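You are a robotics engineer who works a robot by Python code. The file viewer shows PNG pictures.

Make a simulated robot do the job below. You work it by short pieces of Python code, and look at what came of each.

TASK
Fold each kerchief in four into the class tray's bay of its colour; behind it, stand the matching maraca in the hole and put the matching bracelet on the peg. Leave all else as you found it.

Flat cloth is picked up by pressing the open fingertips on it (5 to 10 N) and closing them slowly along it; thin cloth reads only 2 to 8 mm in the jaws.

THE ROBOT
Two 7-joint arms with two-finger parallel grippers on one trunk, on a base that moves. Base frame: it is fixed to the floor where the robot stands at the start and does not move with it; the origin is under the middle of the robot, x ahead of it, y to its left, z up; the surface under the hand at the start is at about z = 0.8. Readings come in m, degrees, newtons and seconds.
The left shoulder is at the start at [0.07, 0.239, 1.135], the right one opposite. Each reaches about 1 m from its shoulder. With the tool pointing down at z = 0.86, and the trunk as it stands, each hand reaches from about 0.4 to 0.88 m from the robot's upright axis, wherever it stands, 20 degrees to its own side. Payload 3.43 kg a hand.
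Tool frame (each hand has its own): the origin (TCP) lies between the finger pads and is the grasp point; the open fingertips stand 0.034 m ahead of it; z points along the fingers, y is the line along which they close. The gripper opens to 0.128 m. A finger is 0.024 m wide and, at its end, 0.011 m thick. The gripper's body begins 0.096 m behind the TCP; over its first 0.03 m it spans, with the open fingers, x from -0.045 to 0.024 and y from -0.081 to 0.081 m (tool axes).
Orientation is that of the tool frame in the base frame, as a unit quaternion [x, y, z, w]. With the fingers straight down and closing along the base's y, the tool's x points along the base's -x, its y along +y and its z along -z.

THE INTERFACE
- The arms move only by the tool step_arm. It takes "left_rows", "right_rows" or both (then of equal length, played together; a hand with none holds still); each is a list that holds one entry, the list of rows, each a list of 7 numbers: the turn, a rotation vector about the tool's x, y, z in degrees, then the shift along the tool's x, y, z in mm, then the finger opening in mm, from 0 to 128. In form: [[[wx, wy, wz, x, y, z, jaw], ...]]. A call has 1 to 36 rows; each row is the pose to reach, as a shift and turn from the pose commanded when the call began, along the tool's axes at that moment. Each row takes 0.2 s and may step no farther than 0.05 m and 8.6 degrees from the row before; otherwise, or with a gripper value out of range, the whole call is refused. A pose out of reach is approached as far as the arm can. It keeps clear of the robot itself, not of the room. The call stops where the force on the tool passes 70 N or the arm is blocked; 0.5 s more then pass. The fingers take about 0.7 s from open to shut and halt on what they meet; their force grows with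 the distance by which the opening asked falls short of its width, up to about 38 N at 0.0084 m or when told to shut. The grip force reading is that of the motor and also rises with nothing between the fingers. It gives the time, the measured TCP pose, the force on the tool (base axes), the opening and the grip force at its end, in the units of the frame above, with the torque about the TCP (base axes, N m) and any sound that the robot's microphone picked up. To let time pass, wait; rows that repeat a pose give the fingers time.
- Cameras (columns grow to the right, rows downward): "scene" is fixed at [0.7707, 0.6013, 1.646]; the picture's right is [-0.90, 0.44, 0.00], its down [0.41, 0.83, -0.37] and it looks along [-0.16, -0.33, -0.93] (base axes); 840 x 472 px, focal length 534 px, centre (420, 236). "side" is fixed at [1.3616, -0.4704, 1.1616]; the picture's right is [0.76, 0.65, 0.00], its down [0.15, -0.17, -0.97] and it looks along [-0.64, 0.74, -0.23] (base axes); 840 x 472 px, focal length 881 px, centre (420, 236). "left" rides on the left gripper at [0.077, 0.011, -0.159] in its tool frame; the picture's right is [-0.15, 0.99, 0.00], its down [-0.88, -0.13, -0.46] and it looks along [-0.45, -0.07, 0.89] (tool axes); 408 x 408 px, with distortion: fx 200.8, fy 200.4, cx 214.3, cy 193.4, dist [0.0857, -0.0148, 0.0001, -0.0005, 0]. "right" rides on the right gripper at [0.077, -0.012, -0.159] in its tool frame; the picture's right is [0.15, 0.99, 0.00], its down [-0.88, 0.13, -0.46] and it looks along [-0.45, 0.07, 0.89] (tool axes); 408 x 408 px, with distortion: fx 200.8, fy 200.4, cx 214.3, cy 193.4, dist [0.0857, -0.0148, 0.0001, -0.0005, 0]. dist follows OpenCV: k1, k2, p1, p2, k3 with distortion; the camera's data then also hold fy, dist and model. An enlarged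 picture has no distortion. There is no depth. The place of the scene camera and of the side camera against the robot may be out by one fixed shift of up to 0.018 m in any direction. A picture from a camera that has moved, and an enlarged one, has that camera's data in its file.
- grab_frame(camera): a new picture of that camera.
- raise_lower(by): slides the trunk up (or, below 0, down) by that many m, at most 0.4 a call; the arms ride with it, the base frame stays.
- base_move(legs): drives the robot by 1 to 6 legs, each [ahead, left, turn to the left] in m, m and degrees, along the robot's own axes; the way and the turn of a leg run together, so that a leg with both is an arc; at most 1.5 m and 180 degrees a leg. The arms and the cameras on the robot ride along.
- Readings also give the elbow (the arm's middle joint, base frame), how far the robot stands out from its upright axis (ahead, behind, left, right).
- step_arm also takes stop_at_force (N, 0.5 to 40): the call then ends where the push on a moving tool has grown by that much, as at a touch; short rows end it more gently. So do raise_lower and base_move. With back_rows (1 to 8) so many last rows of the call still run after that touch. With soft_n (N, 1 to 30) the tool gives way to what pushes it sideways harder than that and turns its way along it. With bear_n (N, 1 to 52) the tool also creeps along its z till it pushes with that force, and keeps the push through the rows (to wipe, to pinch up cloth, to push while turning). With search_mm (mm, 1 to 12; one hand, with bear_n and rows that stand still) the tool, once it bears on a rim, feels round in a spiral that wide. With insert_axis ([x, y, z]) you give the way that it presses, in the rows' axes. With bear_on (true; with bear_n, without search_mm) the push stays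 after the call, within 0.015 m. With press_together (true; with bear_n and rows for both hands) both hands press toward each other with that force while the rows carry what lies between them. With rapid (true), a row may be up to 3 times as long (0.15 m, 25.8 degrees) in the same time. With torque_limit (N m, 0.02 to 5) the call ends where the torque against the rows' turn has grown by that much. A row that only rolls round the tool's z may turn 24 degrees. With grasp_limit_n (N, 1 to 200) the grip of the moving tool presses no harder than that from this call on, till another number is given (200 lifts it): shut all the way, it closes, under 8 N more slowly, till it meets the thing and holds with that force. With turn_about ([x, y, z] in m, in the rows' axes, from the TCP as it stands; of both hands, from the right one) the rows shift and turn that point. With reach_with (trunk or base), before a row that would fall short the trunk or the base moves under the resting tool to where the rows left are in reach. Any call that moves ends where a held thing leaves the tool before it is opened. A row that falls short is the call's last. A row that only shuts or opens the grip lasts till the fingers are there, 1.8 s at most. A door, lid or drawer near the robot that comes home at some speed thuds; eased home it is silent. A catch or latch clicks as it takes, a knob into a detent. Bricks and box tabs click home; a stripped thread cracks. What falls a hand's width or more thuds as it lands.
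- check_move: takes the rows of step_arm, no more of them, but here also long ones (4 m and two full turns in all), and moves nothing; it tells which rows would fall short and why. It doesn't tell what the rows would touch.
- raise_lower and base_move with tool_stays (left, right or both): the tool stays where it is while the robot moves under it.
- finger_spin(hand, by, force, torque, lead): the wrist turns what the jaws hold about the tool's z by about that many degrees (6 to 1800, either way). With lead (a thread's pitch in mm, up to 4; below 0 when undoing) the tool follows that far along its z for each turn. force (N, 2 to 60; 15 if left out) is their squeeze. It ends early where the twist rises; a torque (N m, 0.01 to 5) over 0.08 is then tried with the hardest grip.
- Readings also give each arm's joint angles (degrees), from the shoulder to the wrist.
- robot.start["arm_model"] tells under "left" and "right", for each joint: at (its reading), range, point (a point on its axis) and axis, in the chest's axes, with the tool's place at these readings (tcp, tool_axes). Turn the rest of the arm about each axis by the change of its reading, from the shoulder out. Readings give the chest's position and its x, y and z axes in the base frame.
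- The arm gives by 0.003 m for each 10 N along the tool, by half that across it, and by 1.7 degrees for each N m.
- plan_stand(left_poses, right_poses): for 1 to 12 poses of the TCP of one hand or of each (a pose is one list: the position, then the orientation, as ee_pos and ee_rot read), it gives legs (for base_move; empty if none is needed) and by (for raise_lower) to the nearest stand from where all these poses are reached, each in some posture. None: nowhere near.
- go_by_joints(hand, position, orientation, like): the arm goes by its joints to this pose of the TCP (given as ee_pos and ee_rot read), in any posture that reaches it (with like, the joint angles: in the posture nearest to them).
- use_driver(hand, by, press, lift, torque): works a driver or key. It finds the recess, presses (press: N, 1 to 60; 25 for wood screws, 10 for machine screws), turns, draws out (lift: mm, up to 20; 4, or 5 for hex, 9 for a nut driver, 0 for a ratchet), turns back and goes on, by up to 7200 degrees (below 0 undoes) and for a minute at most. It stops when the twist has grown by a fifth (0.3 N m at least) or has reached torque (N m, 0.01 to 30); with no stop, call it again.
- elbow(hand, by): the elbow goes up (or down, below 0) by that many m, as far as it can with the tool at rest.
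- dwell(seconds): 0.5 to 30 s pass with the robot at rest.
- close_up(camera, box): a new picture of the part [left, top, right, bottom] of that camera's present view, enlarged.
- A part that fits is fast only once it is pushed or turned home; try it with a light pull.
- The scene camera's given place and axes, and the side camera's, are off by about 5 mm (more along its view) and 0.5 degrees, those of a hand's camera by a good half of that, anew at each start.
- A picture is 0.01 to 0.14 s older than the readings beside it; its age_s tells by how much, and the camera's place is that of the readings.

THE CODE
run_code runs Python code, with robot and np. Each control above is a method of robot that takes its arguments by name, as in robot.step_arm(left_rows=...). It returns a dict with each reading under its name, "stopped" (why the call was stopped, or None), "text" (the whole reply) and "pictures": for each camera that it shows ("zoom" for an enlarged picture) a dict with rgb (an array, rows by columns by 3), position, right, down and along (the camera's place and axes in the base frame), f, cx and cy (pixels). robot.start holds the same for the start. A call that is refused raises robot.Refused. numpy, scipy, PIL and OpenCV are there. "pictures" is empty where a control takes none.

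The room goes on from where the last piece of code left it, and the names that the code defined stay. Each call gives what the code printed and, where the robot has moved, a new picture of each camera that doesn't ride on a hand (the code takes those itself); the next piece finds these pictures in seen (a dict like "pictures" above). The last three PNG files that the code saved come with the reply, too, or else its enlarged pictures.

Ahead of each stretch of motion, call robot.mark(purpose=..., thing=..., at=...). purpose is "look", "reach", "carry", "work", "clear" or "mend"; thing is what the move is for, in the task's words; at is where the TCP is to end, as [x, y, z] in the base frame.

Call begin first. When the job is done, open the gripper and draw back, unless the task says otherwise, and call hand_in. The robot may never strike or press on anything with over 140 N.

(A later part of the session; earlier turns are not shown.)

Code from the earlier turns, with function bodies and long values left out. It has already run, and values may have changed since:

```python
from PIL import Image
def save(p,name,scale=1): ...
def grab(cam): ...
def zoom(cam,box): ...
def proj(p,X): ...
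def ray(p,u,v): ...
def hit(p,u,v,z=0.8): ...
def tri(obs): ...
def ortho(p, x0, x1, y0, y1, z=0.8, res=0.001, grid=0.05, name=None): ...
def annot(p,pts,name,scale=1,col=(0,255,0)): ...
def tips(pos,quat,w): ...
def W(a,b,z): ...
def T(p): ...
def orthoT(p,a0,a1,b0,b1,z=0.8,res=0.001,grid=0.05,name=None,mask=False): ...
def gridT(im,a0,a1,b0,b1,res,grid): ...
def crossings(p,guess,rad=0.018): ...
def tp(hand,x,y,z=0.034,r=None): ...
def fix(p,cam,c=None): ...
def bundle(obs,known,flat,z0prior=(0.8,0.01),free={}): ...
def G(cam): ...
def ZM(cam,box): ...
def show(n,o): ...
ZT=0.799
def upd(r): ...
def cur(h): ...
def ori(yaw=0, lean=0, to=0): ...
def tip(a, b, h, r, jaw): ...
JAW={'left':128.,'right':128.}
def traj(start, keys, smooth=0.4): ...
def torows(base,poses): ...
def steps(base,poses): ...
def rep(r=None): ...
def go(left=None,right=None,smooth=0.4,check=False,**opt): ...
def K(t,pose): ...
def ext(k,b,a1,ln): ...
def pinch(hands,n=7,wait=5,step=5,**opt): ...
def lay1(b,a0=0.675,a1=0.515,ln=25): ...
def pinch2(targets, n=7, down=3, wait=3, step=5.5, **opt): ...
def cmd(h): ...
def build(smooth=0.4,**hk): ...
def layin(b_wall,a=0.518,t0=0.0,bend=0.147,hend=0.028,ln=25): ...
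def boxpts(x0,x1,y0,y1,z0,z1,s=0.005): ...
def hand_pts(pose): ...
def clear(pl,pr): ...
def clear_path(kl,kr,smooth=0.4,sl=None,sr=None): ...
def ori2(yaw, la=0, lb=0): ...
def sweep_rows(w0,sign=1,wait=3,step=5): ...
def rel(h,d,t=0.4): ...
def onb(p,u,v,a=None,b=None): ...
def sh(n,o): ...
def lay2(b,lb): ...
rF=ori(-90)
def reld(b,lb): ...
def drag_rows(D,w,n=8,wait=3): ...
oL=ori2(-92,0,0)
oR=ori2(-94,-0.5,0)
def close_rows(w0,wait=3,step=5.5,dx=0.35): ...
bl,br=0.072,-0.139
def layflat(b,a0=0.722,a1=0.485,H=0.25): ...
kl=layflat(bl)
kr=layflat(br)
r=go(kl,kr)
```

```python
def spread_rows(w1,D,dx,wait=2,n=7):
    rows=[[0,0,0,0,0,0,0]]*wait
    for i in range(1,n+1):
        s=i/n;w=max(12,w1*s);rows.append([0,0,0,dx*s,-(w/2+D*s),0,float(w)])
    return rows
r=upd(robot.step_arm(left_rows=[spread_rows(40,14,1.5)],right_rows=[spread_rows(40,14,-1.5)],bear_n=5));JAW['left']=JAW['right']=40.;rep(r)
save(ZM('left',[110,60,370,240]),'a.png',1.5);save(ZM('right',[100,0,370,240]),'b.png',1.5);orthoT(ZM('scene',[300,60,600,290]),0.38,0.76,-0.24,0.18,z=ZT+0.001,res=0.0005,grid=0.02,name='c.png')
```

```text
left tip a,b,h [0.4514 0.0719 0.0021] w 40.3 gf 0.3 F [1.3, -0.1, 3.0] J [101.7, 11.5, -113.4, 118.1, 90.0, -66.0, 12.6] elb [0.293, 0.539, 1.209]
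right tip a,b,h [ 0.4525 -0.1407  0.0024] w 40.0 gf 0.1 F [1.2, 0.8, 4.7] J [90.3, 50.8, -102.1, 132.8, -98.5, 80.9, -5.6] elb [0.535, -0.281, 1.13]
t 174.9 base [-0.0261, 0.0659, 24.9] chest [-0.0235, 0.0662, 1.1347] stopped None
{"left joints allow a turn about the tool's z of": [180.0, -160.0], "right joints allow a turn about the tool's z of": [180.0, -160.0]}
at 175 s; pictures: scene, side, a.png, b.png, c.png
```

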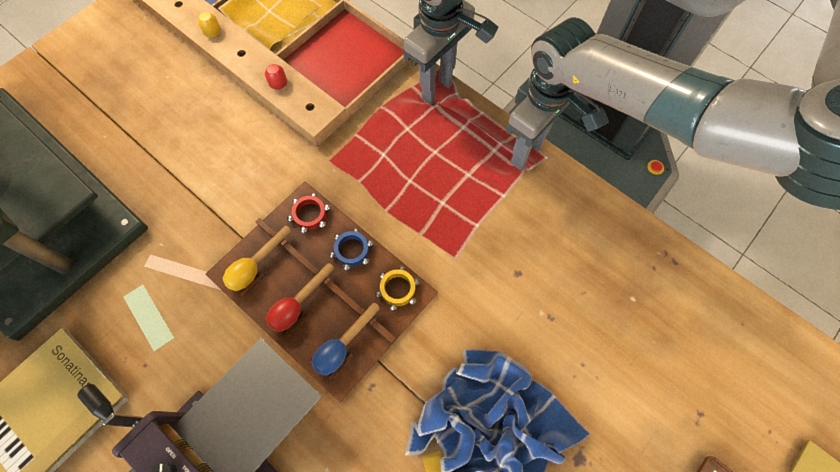

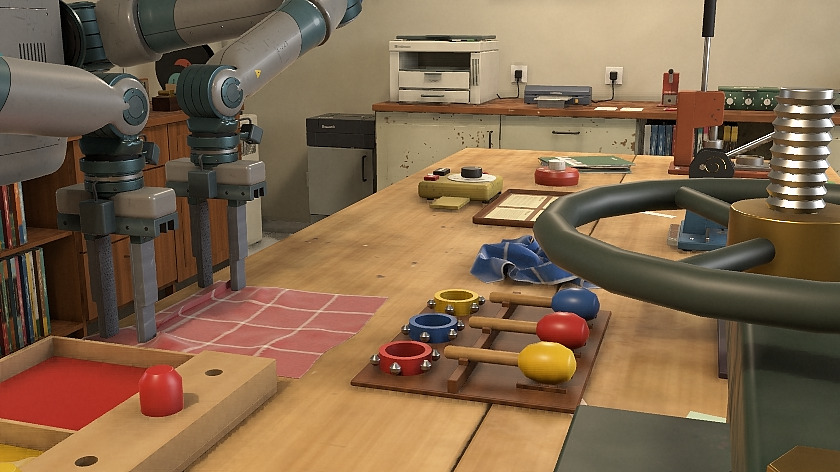

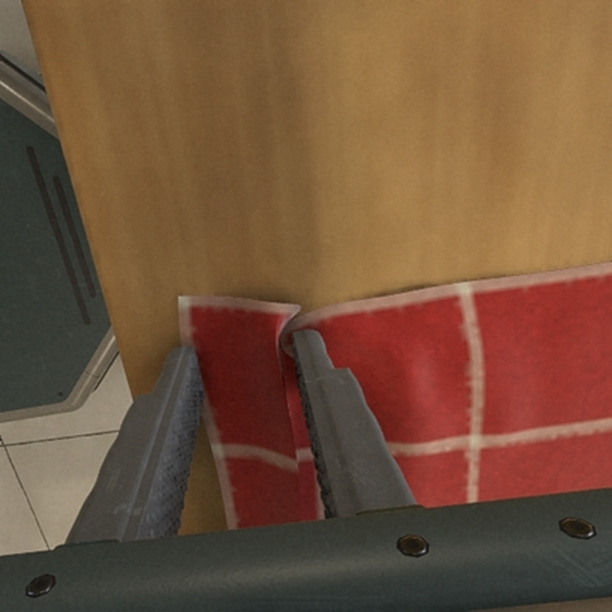

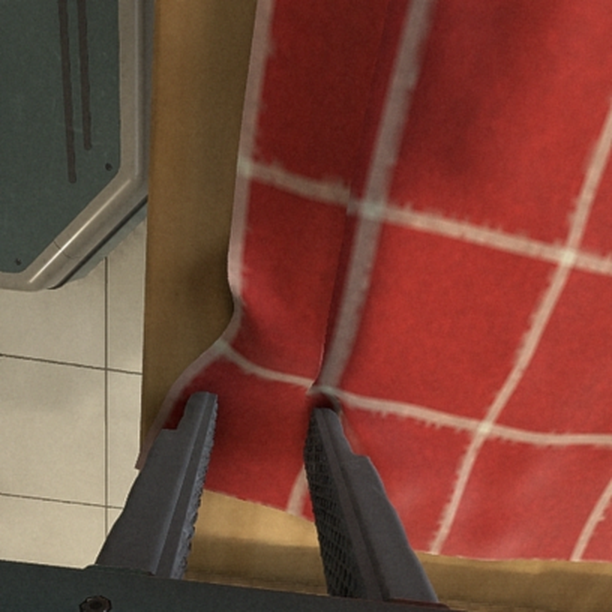

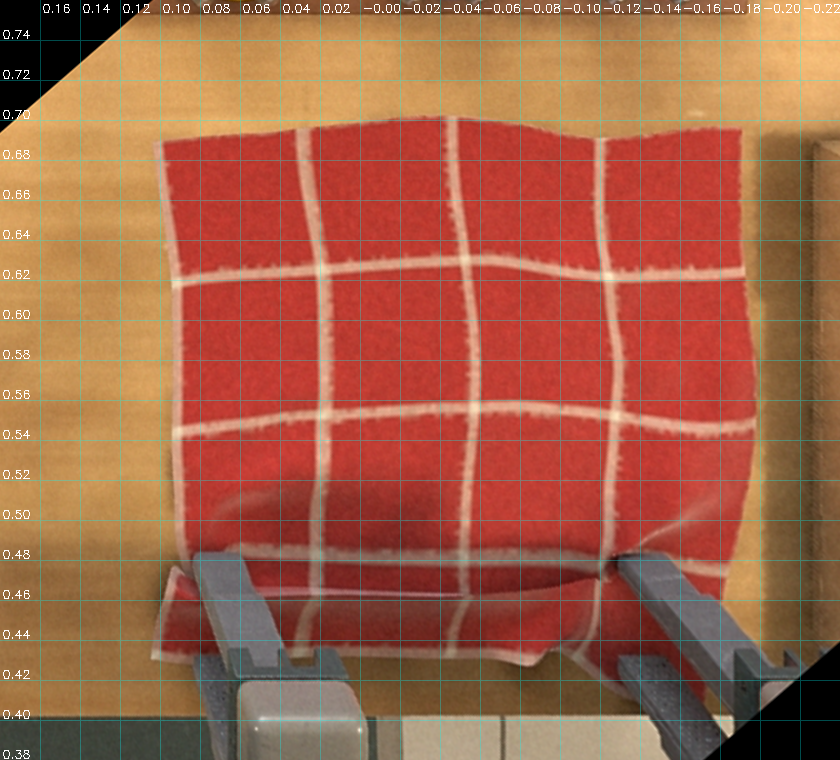

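```python
kl=[K(0.3,tip(0.451,0.071,0.022,rF,30)),K(0.7,tip(0.443,0.050,0.02,rF,6)),K(1.0,tip(0.443,0.050,0.005,rF,4))]
r=go(kl,smooth=0.2)
r=upd(robot.step_arm(left_rows=[drag_rows(-29,4,n=5,wait=2)],bear_n=5));rep(r)
save(ZM('left',[110,60,370,240]),'a.png',1.5);save(ZM('right',[100,0,370,240]),'b.png',1.5);orthoT(ZM('scene',[300,60,600,290]),0.38,0.76,-0.24,0.18,z=ZT+0.001,res=0.0005,grid=0.02,name='c.png')
```

```text
left rows 6 max step 0.011 m 0.2 deg
left tip a,b,h [0.4427 0.0502 0.0041] w 5.3 gf 0.1 F [0.2, 0.1, 0.5] J [101.3, 8.5, -112.1, 116.8, 91.1, -66.9, 14.1] elb [0.304, 0.52, 1.207]
right tip a,b,h [ 0.4519 -0.1411  0.0023] w 40.2 gf 0.1 F [0.9, 0.7, 4.5] J [90.3, 50.8, -102.1, 132.9, -98.4, 80.9, -5.6] elb [0.535, -0.282, 1.13]
t 176.9 base [-0.0261, 0.0659, 24.9] chest [-0.0234, 0.0662, 1.1347] stopped None
{"left joints allow a turn about the tool's z of": [180.0, -160.0]}
left tip a,b,h [0.4154 0.0496 0.0019] w 4.0 gf 0.1 F [1.3, 0.2, 4.5] J [101.2, 7.5, -112.1, 121.0, 88.9, -67.0, 20.0] elb [0.308, 0.513, 1.206]
right tip a,b,h [ 0.4518 -0.141   0.0023] w 40.2 gf 0.0 F [1.1, 0.7, 4.7] J [90.3, 50.8, -102.1, 132.9, -98.4, 80.9, -5.6] elb [0.535, -0.282, 1.13]
t 178.8 base [-0.0261, 0.0659, 24.9] chest [-0.0236, 0.0661, 1.1347] stopped None
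{"left joints allow a turn about the tool's z of": [190.0, -150.0]}
at 179 s; pictures: scene, side, a.png, b.png, c.png
```

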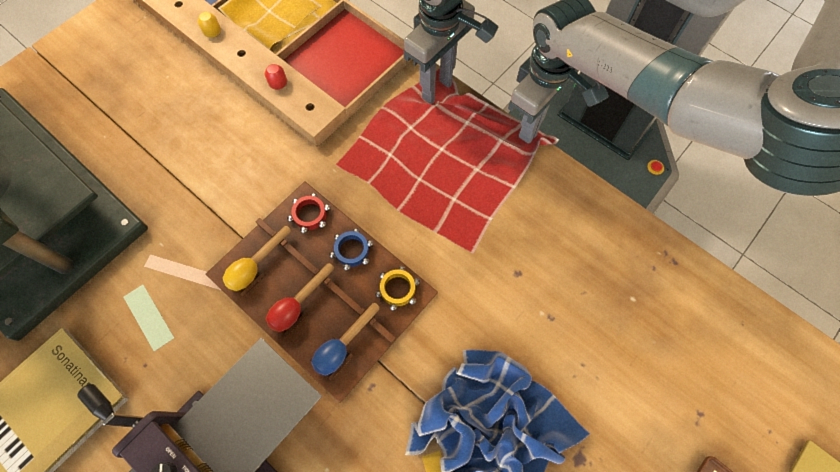

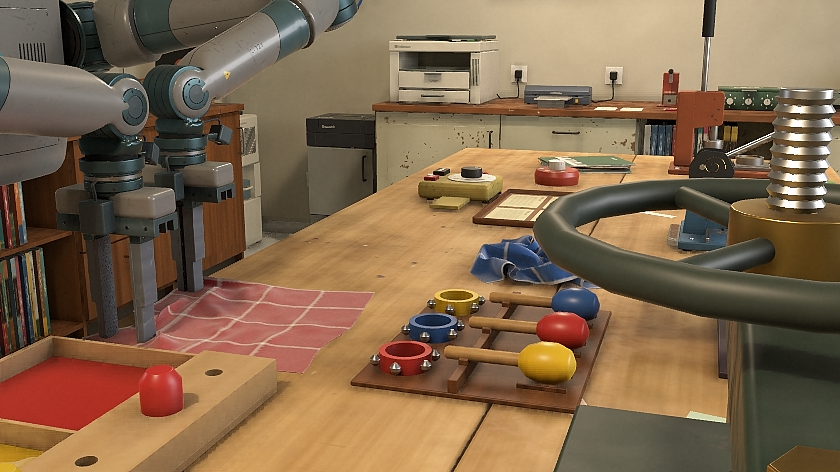

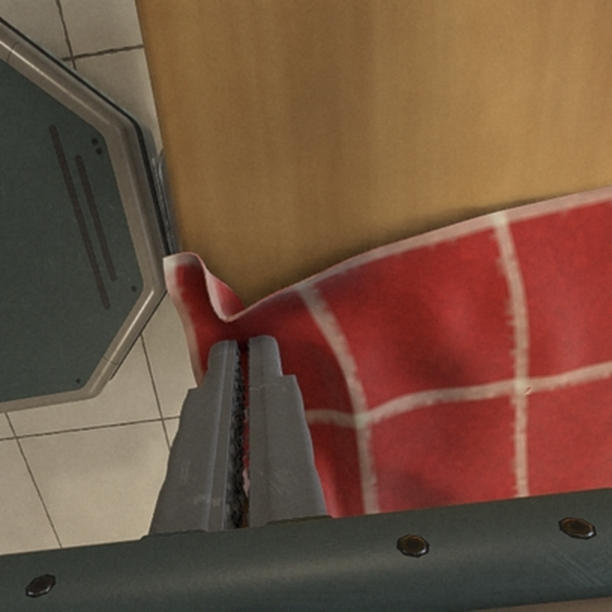

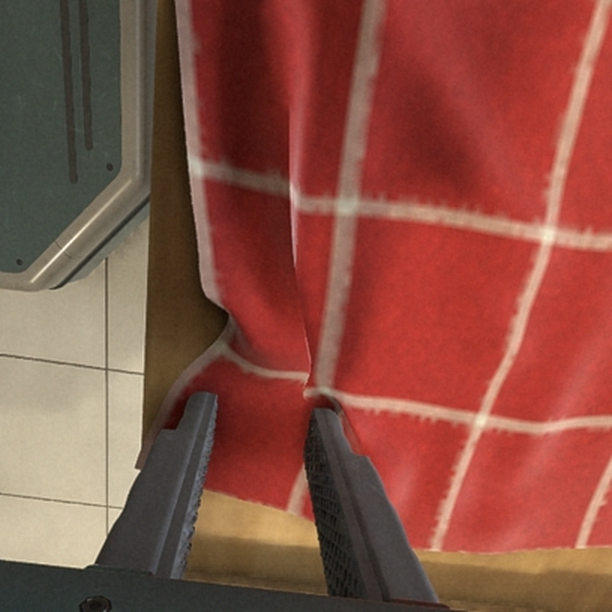

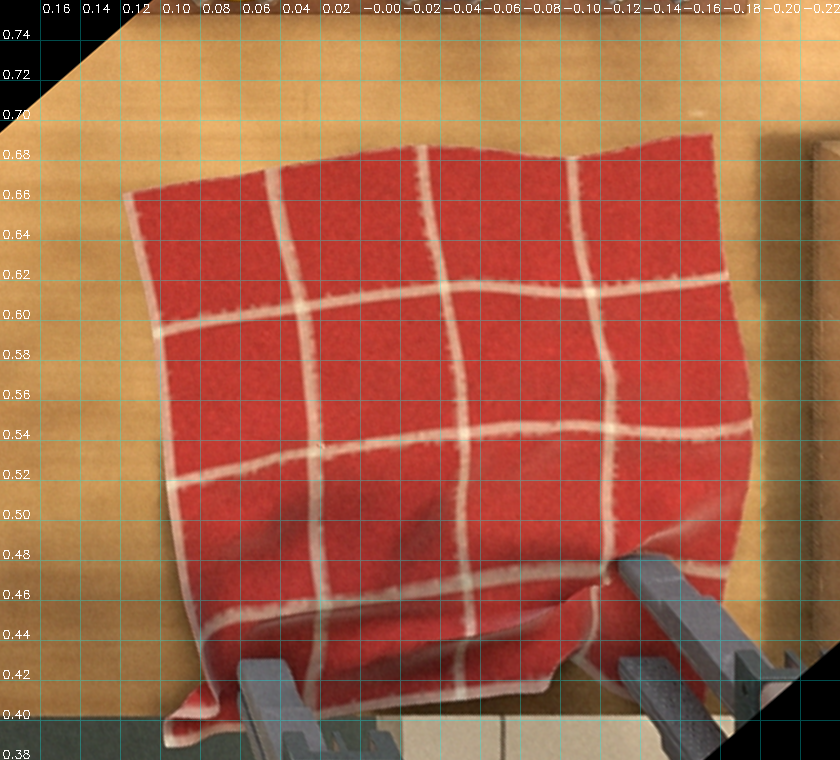

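```python
oL=ori2(-81);oR=ori2(-90)
kl=[K(0.4,tip(0.417,0.050,0.035,rF,12)),K(1.2,tip(0.524,0.043,0.035,oL,48)),K(1.6,tip(0.528,0.042,0.008,oL,48))]
kr=[K(0.4,tip(0.453,-0.141,0.035,rF,40)),K(1.2,tip(0.538,-0.139,0.035,oR,48)),K(1.6,tip(0.5425,-0.139,0.008,oR,48))]
clear_path(kl,kr)
robot.mark(purpose='reach',thing='red kerchief',at=kr[-1][1].round(3).tolist())
r=go(kl,kr)
i1=orthoT(G('left'),0.38,0.72,-0.22,0.16,z=ZT+0.001,res=0.0005,grid=0.02);i2=orthoT(G('right'),0.38,0.72,-0.22,0.16,z=ZT+0.001,res=0.0005,grid=0.02)
Image.fromarray(np.hstack([i1,i2])).save('a.png');save(ZM('side',[80,230,440,400]),'c.png')
```

```text
min clearance fingers 0.151 (row 9) bodies 0.029 (row 8)
left rows 10 max step 0.027 m 2.3 deg
right rows 10 max step 0.021 m 0.1 deg
left tip a,b,h [0.5264 0.0415 0.0074] w 48.6 gf 0.0 F [0.0, 0.5, 0.7] J [99.5, 8.4, -110.6, 101.9, 95.9, -69.4, 7.6] elb [0.307, 0.519, 1.194]
right tip a,b,h [ 0.5421 -0.1386  0.0072] w 46.1 gf 0.0 F [-0.2, -0.7, 0.4] J [91.1, 46.2, -100.7, 116.6, -94.1, 81.1, -17.7] elb [0.547, -0.249, 1.135]
t 181.8 base [-0.0261, 0.0659, 24.9] chest [-0.0227, 0.0663, 1.1347] stopped None
{"left joints allow a turn about the tool's z of": [180.0, -190.0], "right joints allow a turn about the tool's z of": [190.0, -150.0]}
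at 182 s; pictures: scene, side, a.png, c.png
```

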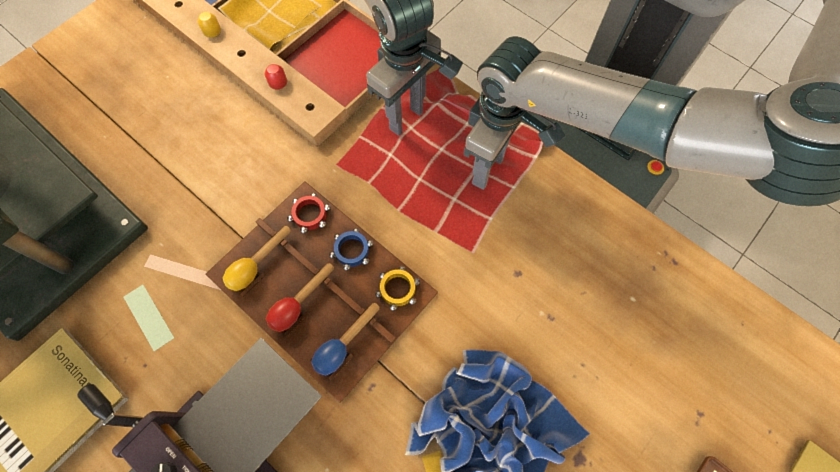

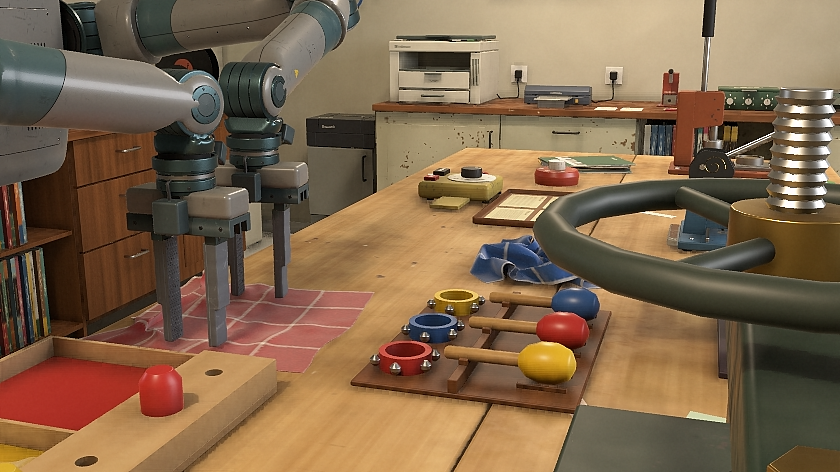

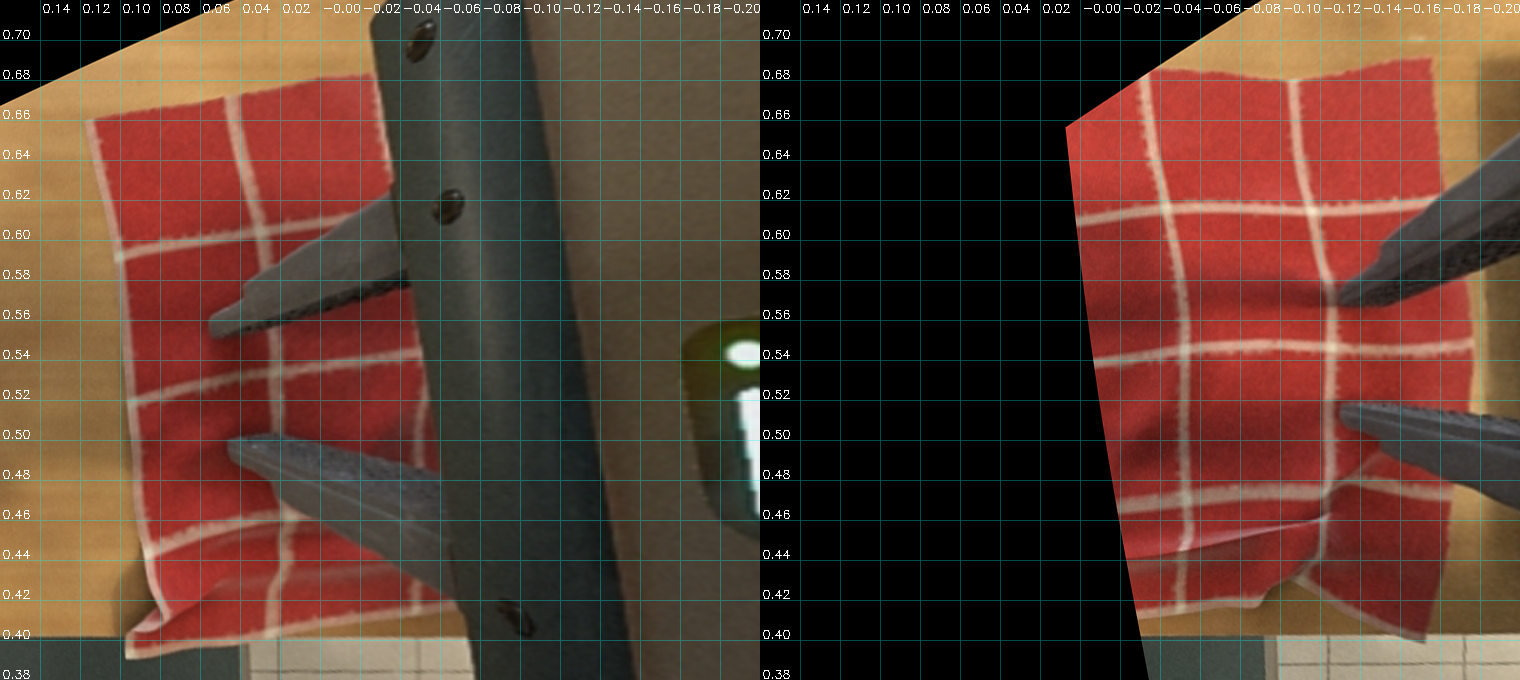

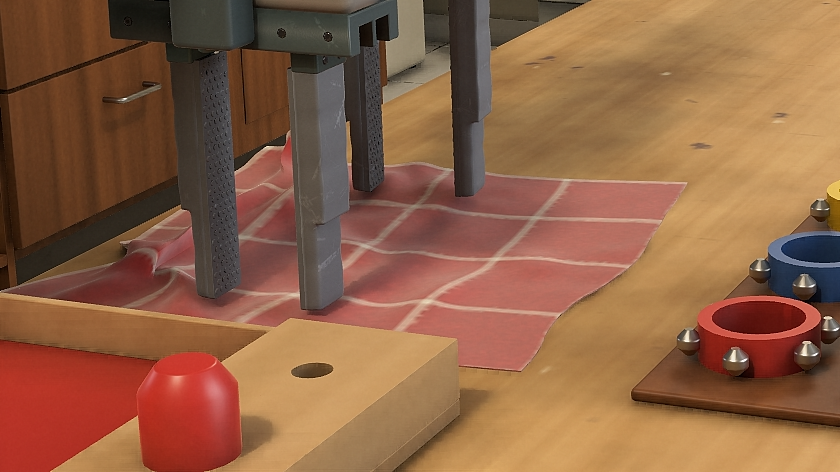

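```python
def addy(rows,dy,dx=0): return [[r_[0],r_[1],r_[2],r_[3]+dx,r_[4]+dy,r_[5],r_[6]] for r_ in rows]
robot.mark(purpose='work',thing='red kerchief',at=tip(0.543,-0.139,0.002,rF,0)[0].round(3).tolist())
r=upd(robot.step_arm(left_rows=[addy(close_rows(48,4,dx=0.6),1.8)],right_rows=[addy(close_rows(48,4,dx=0.6),0.8)],bear_n=7));JAW['left']=JAW['right']=0.;rep(r)
wl,wr=cur('left')[2],cur('right')[2]
save(ZM('left',[130,90,290,230]),'a.png',1.5)
if 1.2<wl<4 and 1.2<wr<4:
    bl,br=0.041,-0.138
    kl=[K(0.3,tip(0.53,bl,0.02,ori2(-83),0)),K(1.5,tip(0.56,bl,0.175,rF,0))]
    kr=[K(0.3,tip(0.544,br,0.02,rF,0)),K(1.5,tip(0.56,br,0.175,rF,0))]
    robot.mark(purpose='work',thing='red kerchief',at=kr[-1][1].round(3).tolist())
    r=go(kl,kr)
save(ZM('left',[110,40,310,240]),'b.png',1.5);save(ZM('side',[120,140,420,360]),'c.png')
```

```text
left tip a,b,h [0.5283 0.0421 0.0014] w 1.9 gf 33.5 F [-0.2, 0.7, 7.1] J [98.8, 8.3, -110.9, 101.6, 94.8, -69.2, 7.9] elb [0.308, 0.52, 1.189]
right tip a,b,h [ 0.5438 -0.1385  0.0022] w 1.9 gf 25.9 F [1.4, -0.8, 6.5] J [90.3, 46.3, -100.6, 116.0, -94.6, 80.5, -18.3] elb [0.547, -0.249, 1.131]
t 186.1 base [-0.0261, 0.066, 24.9] chest [-0.0237, 0.0661, 1.1347] stopped None
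{"left joints allow a turn about the tool's z of": [180.0, -190.0], "right joints allow a turn about the tool's z of": [190.0, -150.0]}
left rows 10 max step 0.026 m 1.2 deg
right rows 10 max step 0.026 m 0.1 deg
left tip a,b,h [0.5609 0.0416 0.175 ] w 1.9 gf 32.9 F [-0.6, 0.4, -0.2] J [110.5, 9.7, -100.1, 93.6, 110.1, -82.7, -11.0] elb [0.284, 0.518, 1.279]
right tip a,b,h [ 0.5597 -0.137   0.1745] w 1.9 gf 25.9 F [-0.7, -0.6, -0.3] J [104.9, 44.7, -92.5, 111.1, -77.2, 94.2, -21.5] elb [0.54, -0.242, 1.218]
t 188.6 base [-0.0261, 0.0659, 24.9] chest [-0.0227, 0.0664, 1.1343] stopped None
{"left joints allow a turn about the tool's z of": [160.0, -220.0], "right joints allow a turn about the tool's z of": [200.0, -150.0]}
at 189 s; pictures: scene, side, a.png, b.png, c.png
```

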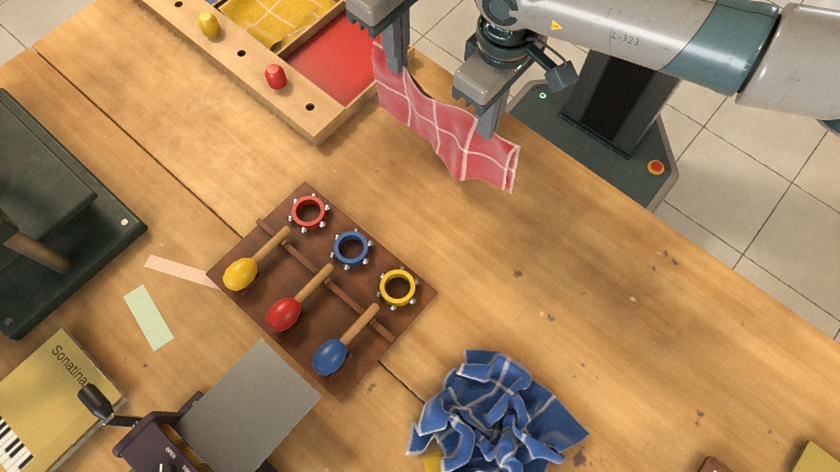

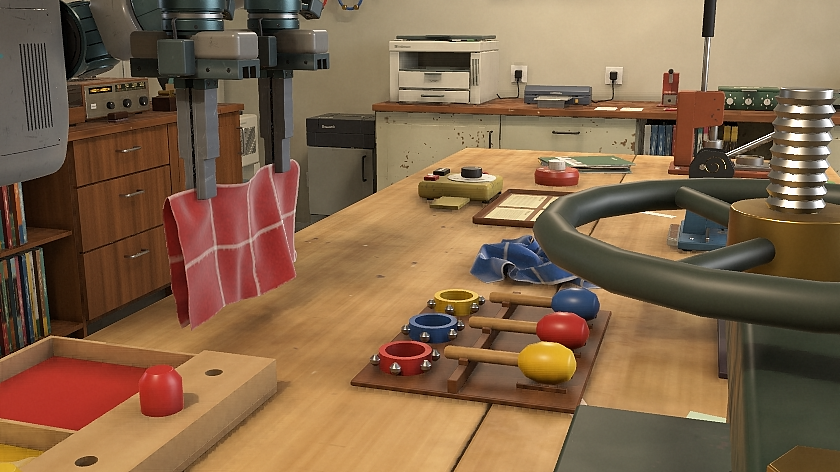

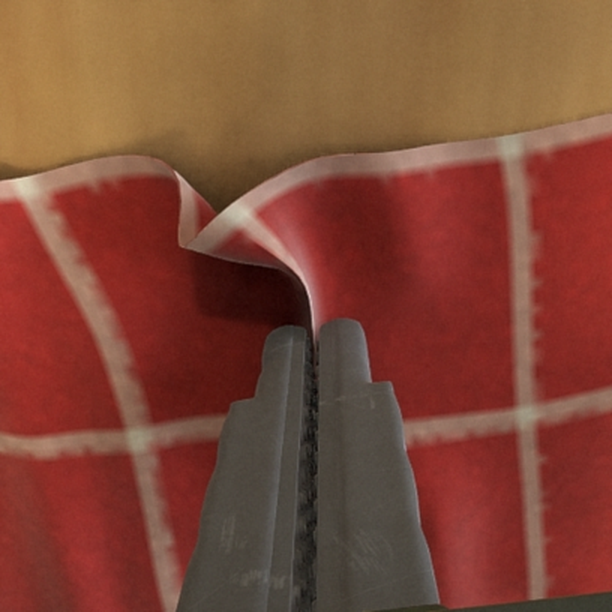

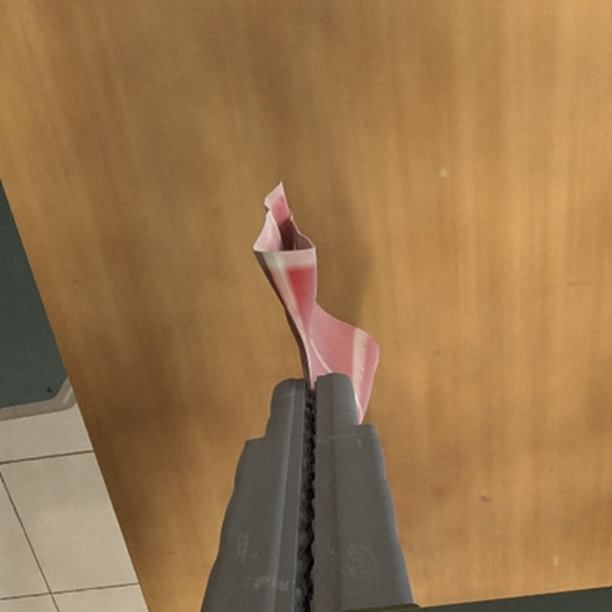

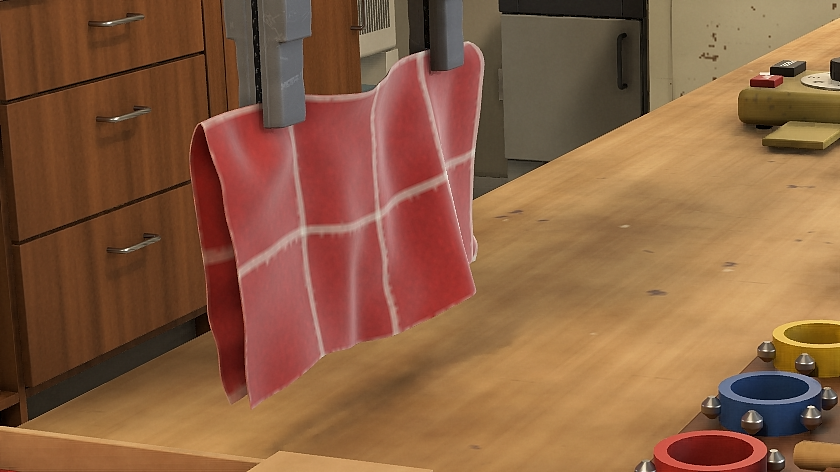

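```python
def book(a,bc,L0,sep,h0,h1,lean=(26,26),T_=3.0,n=12,a1=None,bc1=None):
    kl=[];kr=[]
    for i in range(1,n+1):
        s=i/n;ph=90*s;hs=sep/2+(L0/2-sep/2)*np.cos(np.radians(ph));h=h0+(h1-h0)*s
        aa=a+((a1-a)*s if a1 else 0);bb=bc+((bc1-bc)*s if bc1 else 0)
        kl.append(K(T_*s,tip(aa,bb+hs,h,ori(-90+ph,lean[0]*s,ph),0)))
        kr.append(K(T_*s,tip(aa,bb-hs,h,ori(-90-ph,lean[1]*s,-ph),0)))
    return kl,kr
kl,kr=book(0.56,-0.048,0.182,0.034,0.175,0.19,a1=0.52)
clear_path(kl,kr);go(kl,kr,check=True)
```

```text
min clearance fingers 0.012 (row 17) bodies 0.026 (row 1)
left rows 17 max step 0.008 m 6.2 deg
right rows 17 max step 0.008 m 6.2 deg
every row is in reach
at 189 s; pictures: scene, side
```

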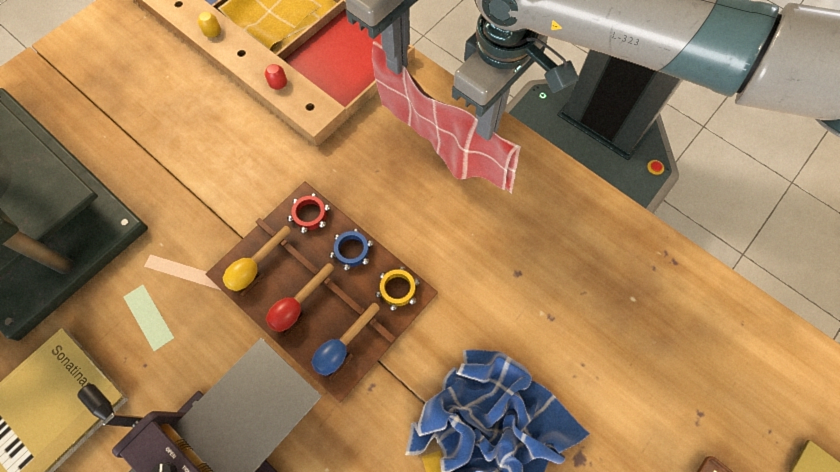

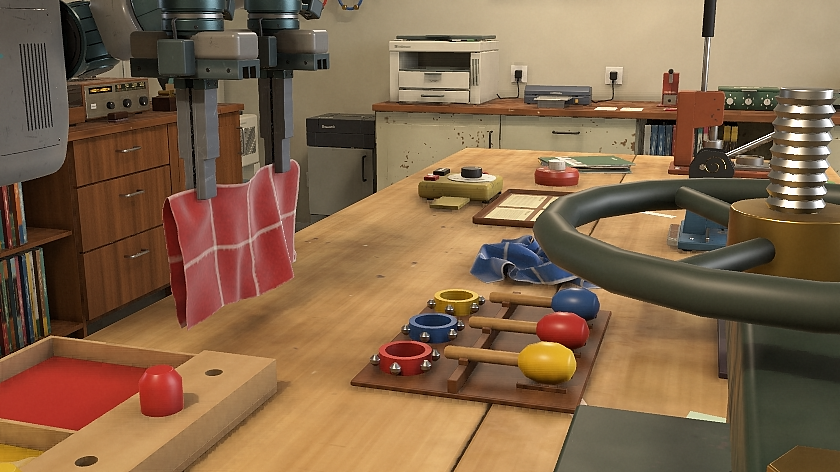

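```python
save(G('right'),'a.png',2);orthoT(ZM('scene',[340,20,560,210]),0.48,0.66,-0.24,0.16,z=ZT+0.19,res=0.0005,grid=0.02,name='b.png')
```

```text
at 189 s; pictures: a.png, b.png
```

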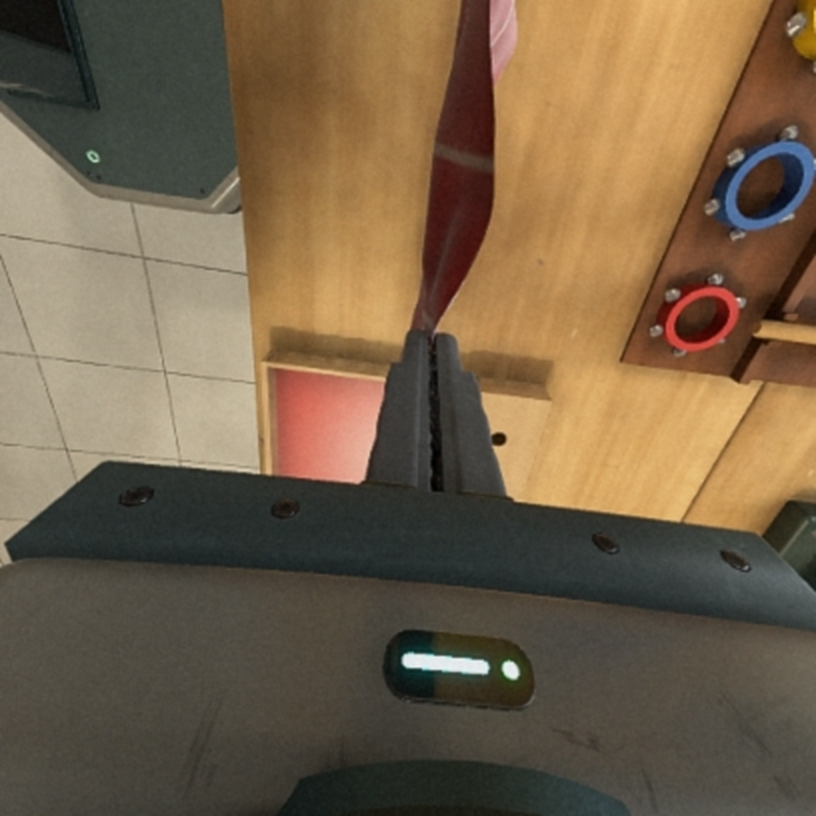

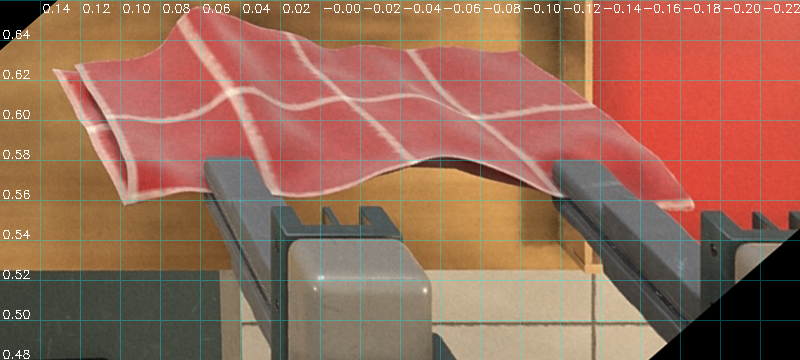

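```python
robot.mark(purpose='work',thing='red kerchief',at=kr[-1][1].round(3).tolist())
r=go(kl,kr)
zs=ZM('scene',[370,30,550,190]);zd=ZM('side',[100,130,360,350])
save(ZM('right',[80,0,330,240]),'a.png',1.8);save(zs,'b.png');save(zd,'c.png',1.3)
```

```text
left rows 17 max step 0.008 m 6.2 deg
right rows 17 max step 0.008 m 6.2 deg
left tip a,b,h [ 0.5199 -0.031   0.1905] w 1.8 gf 32.8 F [1.4, -0.4, -0.5] J [116.9, 15.4, -108.0, 106.7, 117.2, -47.8, 79.7] elb [0.245, 0.548, 1.316]
right tip a,b,h [ 0.5199 -0.0653  0.1898] w 1.9 gf 26.5 F [-0.1, -0.1, -1.6] J [106.3, 53.5, -94.5, 119.7, -67.5, 68.4, 66.1] elb [0.518, -0.304, 1.211]
t 193.4 base [-0.0261, 0.0659, 24.9] chest [-0.023, 0.0661, 1.1343] stopped None
{"left joints allow a turn about the tool's z of": [260.0, -130.0], "right joints allow a turn about the tool's z of": [110.0, -240.0]}
at 194 s; pictures: scene, side, a.png, b.png, c.png
```

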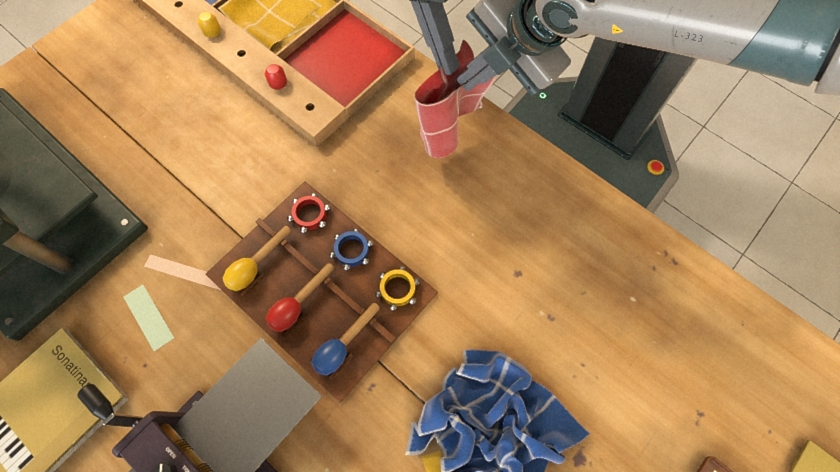

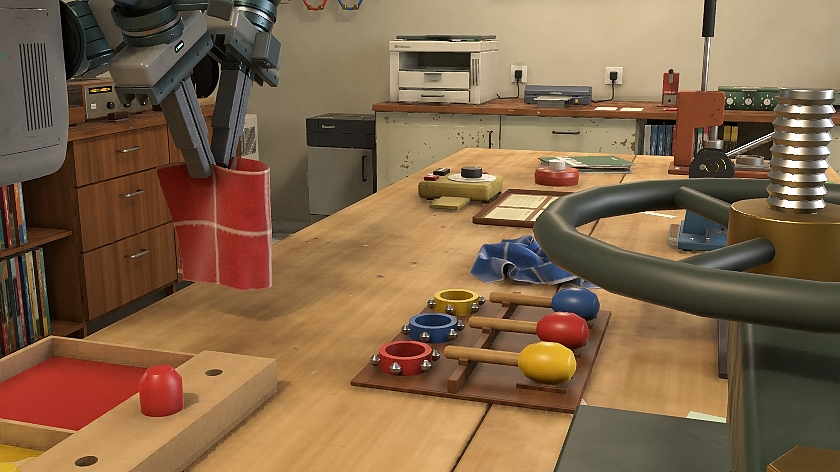

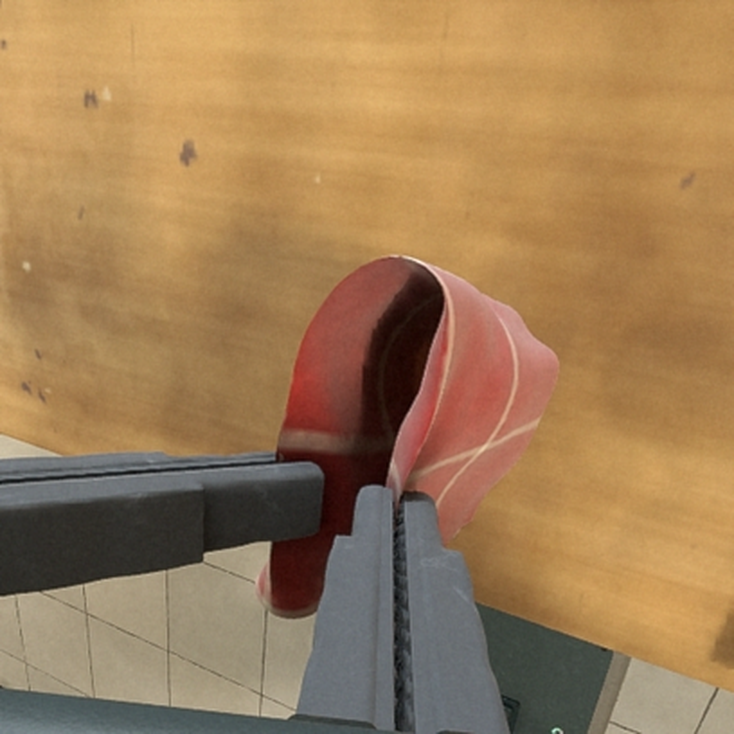

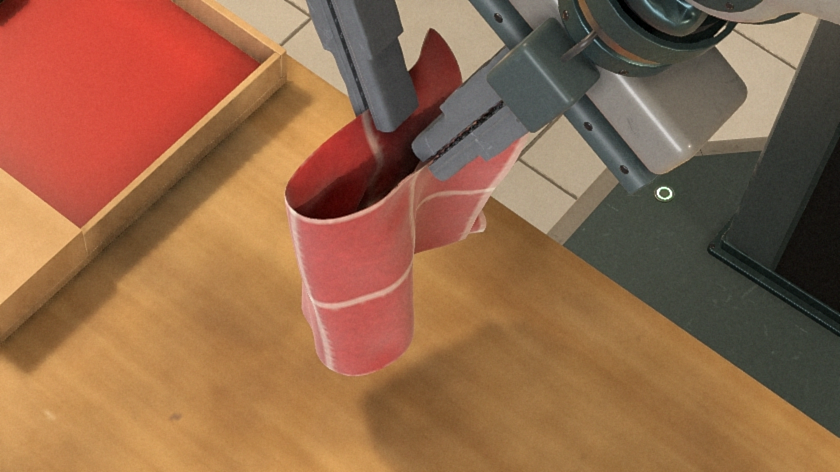

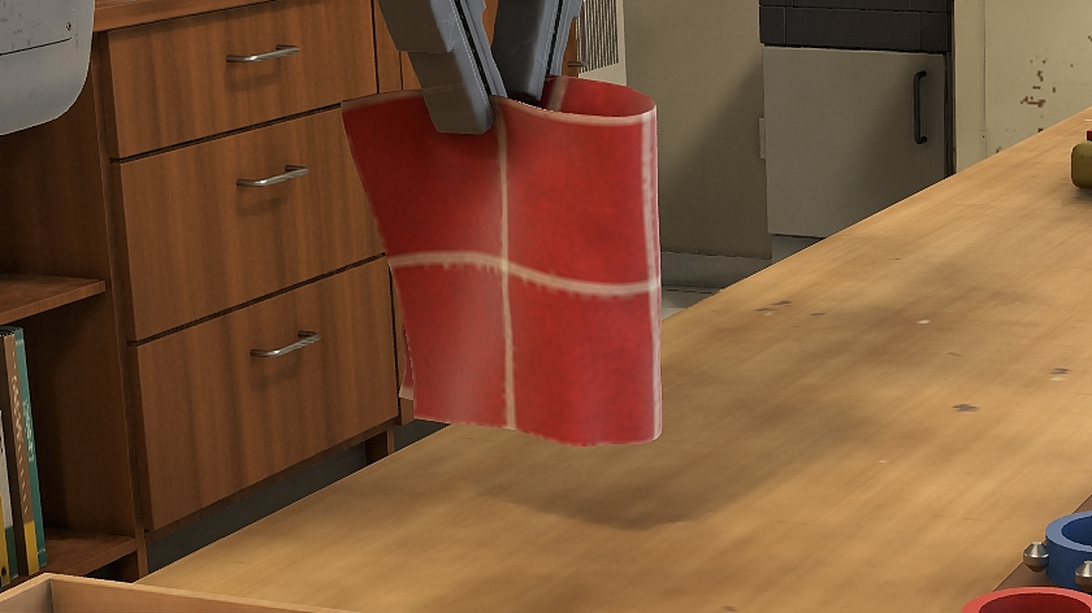

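```python
for n,o in [('spine bottom',[(zs,335,370),(zd,655/1.3,440/1.3)]),('spine top',[(zs,290,210),(zd,652/1.3,112/1.3)]),('R shoulder',[(zs,431,29),(zd,342/1.3,103/1.3)])]: sh(n,o)
robot.mark(purpose='carry',thing='red kerchief',at=tip(0.502,-0.378,0.028,ori(-180,45,-90),0)[0].round(3).tolist())
r=upd(robot.base_move(legs=[[-0.004,-0.125,0]]));rep(r)
r=upd(robot.base_move(legs=[[0.002,-0.225,-4.9]],tool_stays='both'));rep(r)
print(clear(cmd('left'),cmd('right')))
```

```text
spine bottom [ 0.5865 -0.0415  0.046 ] [0.0002, 0.0002]
spine top [ 0.6012 -0.0619  0.1953] [0.001, 0.001]
R shoulder [ 0.4667 -0.0816  0.1949] [0.0002, 0.0002]
left tip a,b,h [ 0.5196 -0.1542  0.1905] w 1.8 gf 33.1 F [1.2, -0.6, -0.4] J [116.9, 15.5, -108.0, 106.7, 117.2, -47.9, 79.6] elb [0.293, 0.434, 1.316]
right tip a,b,h [ 0.5198 -0.1882  0.19  ] w 1.9 gf 26.6 F [0.2, 0.6, -1.5] J [106.3, 53.3, -94.5, 119.6, -67.6, 68.5, 66.2] elb [0.567, -0.417, 1.212]
t 195.6 base [0.0192, -0.0476, 24.8] chest [0.0251, -0.0481, 1.1343] stopped None
{}
left tip a,b,h [ 0.5194 -0.1529  0.1905] w 1.8 gf 32.6 F [1.4, -1.3, 0.2] J [119.8, 51.9, -112.2, 120.3, 118.2, -59.1, 62.6] elb [0.224, 0.378, 1.267]
right tip a,b,h [ 0.5198 -0.1875  0.1895] w 1.9 gf 26.8 F [0.2, -0.3, -1.2] J [105.9, 17.2, -94.2, 106.4, -73.1, 60.6, 84.1] elb [0.668, -0.41, 1.247]
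t 201.0 base [0.1094, -0.26, 19.9] chest [0.1123, -0.2544, 1.1345] stopped None
{}
(np.float64(0.013), np.float64(0.026))
at 201 s; pictures: scene, side
```

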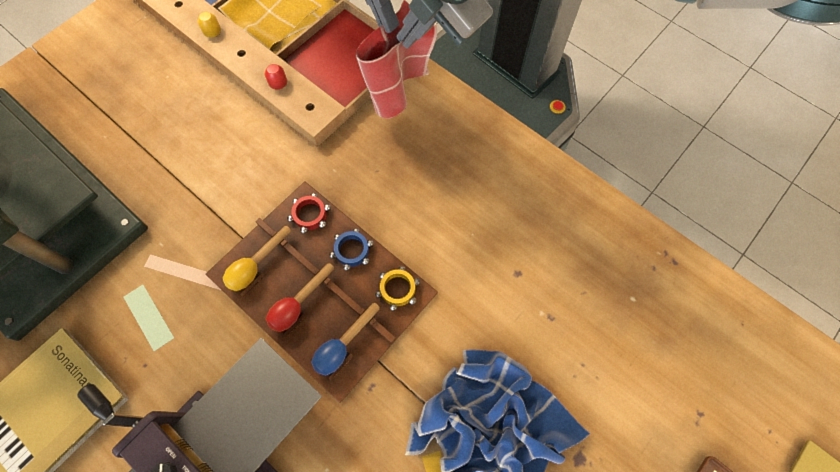

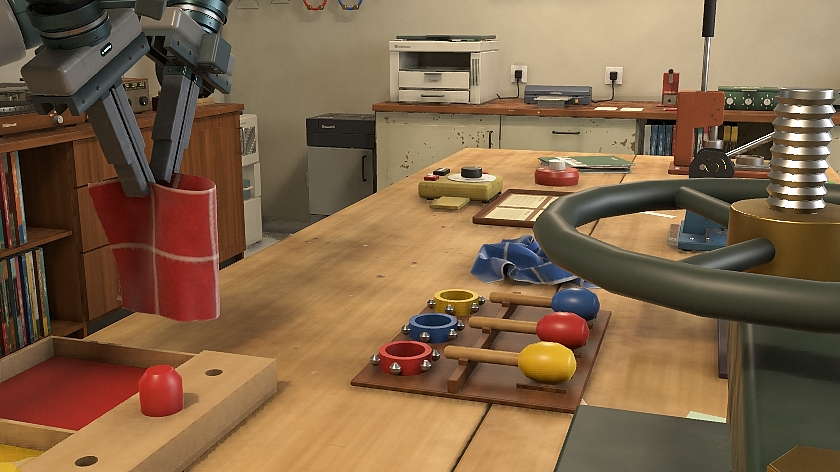

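```python
def pair(a,b,h,db,dh,lr,ll):
    return tip(a,b+db,h+dh,ori(0,ll,90),0),tip(a,b,h,ori(-180,lr,-90),0)
def layin2(bw,a=0.501,t0=0):
    tab=[(0.7,0.036,0.150,0.034,0,26,26),(1.2,-0.009,0.130,0.032,0.005,28,24),(2.0,-0.074,0.088,0.026,0.017,35,18),(2.7,-0.135,0.040,0.020,0.026,42,12),(2.9,-0.147,0.031,0.020,0.026,42,12)]
    kl=[];kr=[]
    for t,db_,h,db,dh,lr,ll in tab:
        l,r_=pair(a,bw+db_,h,db,dh,lr,ll);kl.append(K(t0+t,l));kr.append(K(t0+t,r_))
    return kl,kr
kl,kr=layin2(-0.231)
clear_path(kl,kr);go(kl,kr,check=True)
kl2=kl+[K(3.8,kl[-1][1:]),K(5.3,tip(0.501,-0.378,0.034,ori(0,25,-90),0))]
kr2=kr+[K(3.8,tip(0.501,-0.42,0.08,ori(-180,42,-90),16)),K(5.3,tip(0.501,-0.62,0.12,ori(-180,25,-90),16))]
clear_path(kl2,kr2);go(kl2,kr2,check=True)
```

```text
min clearance fingers 0.011 (row 7) bodies 0.024 (row 7)
left rows 17 max step 0.023 m 1.7 deg
right rows 17 max step 0.023 m 2.0 deg
every row is in reach
min clearance fingers 0.011 (row 7) bodies 0.024 (row 7)
left rows 29 max step 0.023 m 4.9 deg
right rows 29 max step 0.026 m 2.3 deg
every row is in reach
at 202 s; pictures: scene, side
```

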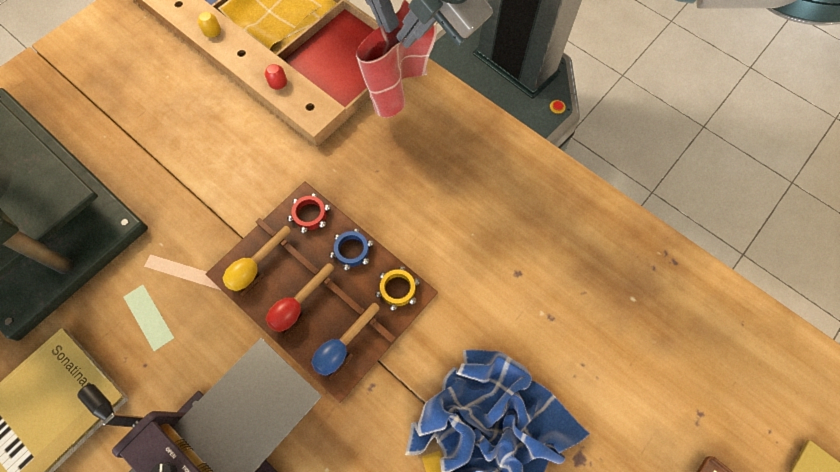

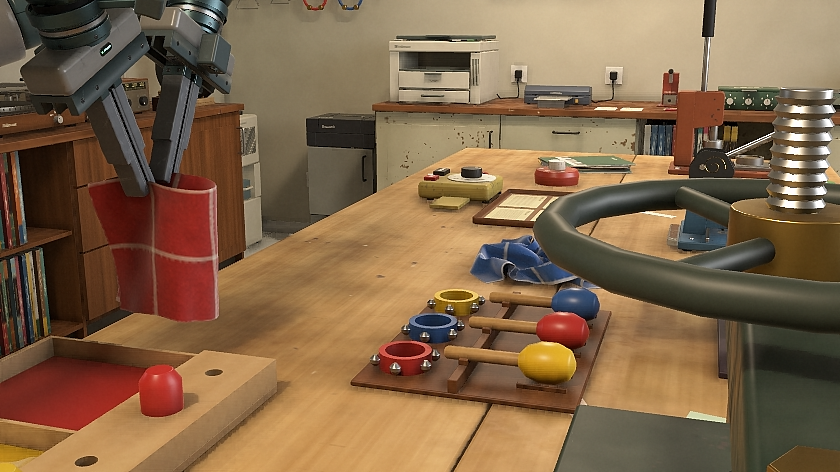

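```python
r=go(kl,kr)
save(ZM('right',[40,40,300,260]),'a.png',1.8);save(ZM('left',[100,40,360,260]),'b.png',1.8);save(ZM('side',[0,270,306,442]),'c.png')
```

```text
left rows 17 max step 0.023 m 1.7 deg
right rows 17 max step 0.023 m 2.0 deg
left tip a,b,h [ 0.5012 -0.36    0.0569] w 1.8 gf 33.1 F [0.9, -0.2, 0.3] J [111.0, 12.6, -117.5, 111.9, 100.7, -50.3, 95.1] elb [0.447, 0.19, 1.273]
right tip a,b,h [ 0.5006 -0.3801  0.0311] w 1.9 gf 26.8 F [-0.1, -0.2, -2.0] J [83.7, 50.8, -98.7, 118.8, -77.4, 43.0, 54.6] elb [0.638, -0.651, 1.097]
t 205.8 base [0.1094, -0.26, 19.9] chest [0.1131, -0.257, 1.1344] stopped None
{"left joints allow a turn about the tool's z of": [260.0, -110.0], "right joints allow a turn about the tool's z of": [170.0, -220.0]}
at 206 s; pictures: scene, side, a.png, b.png, c.png
```

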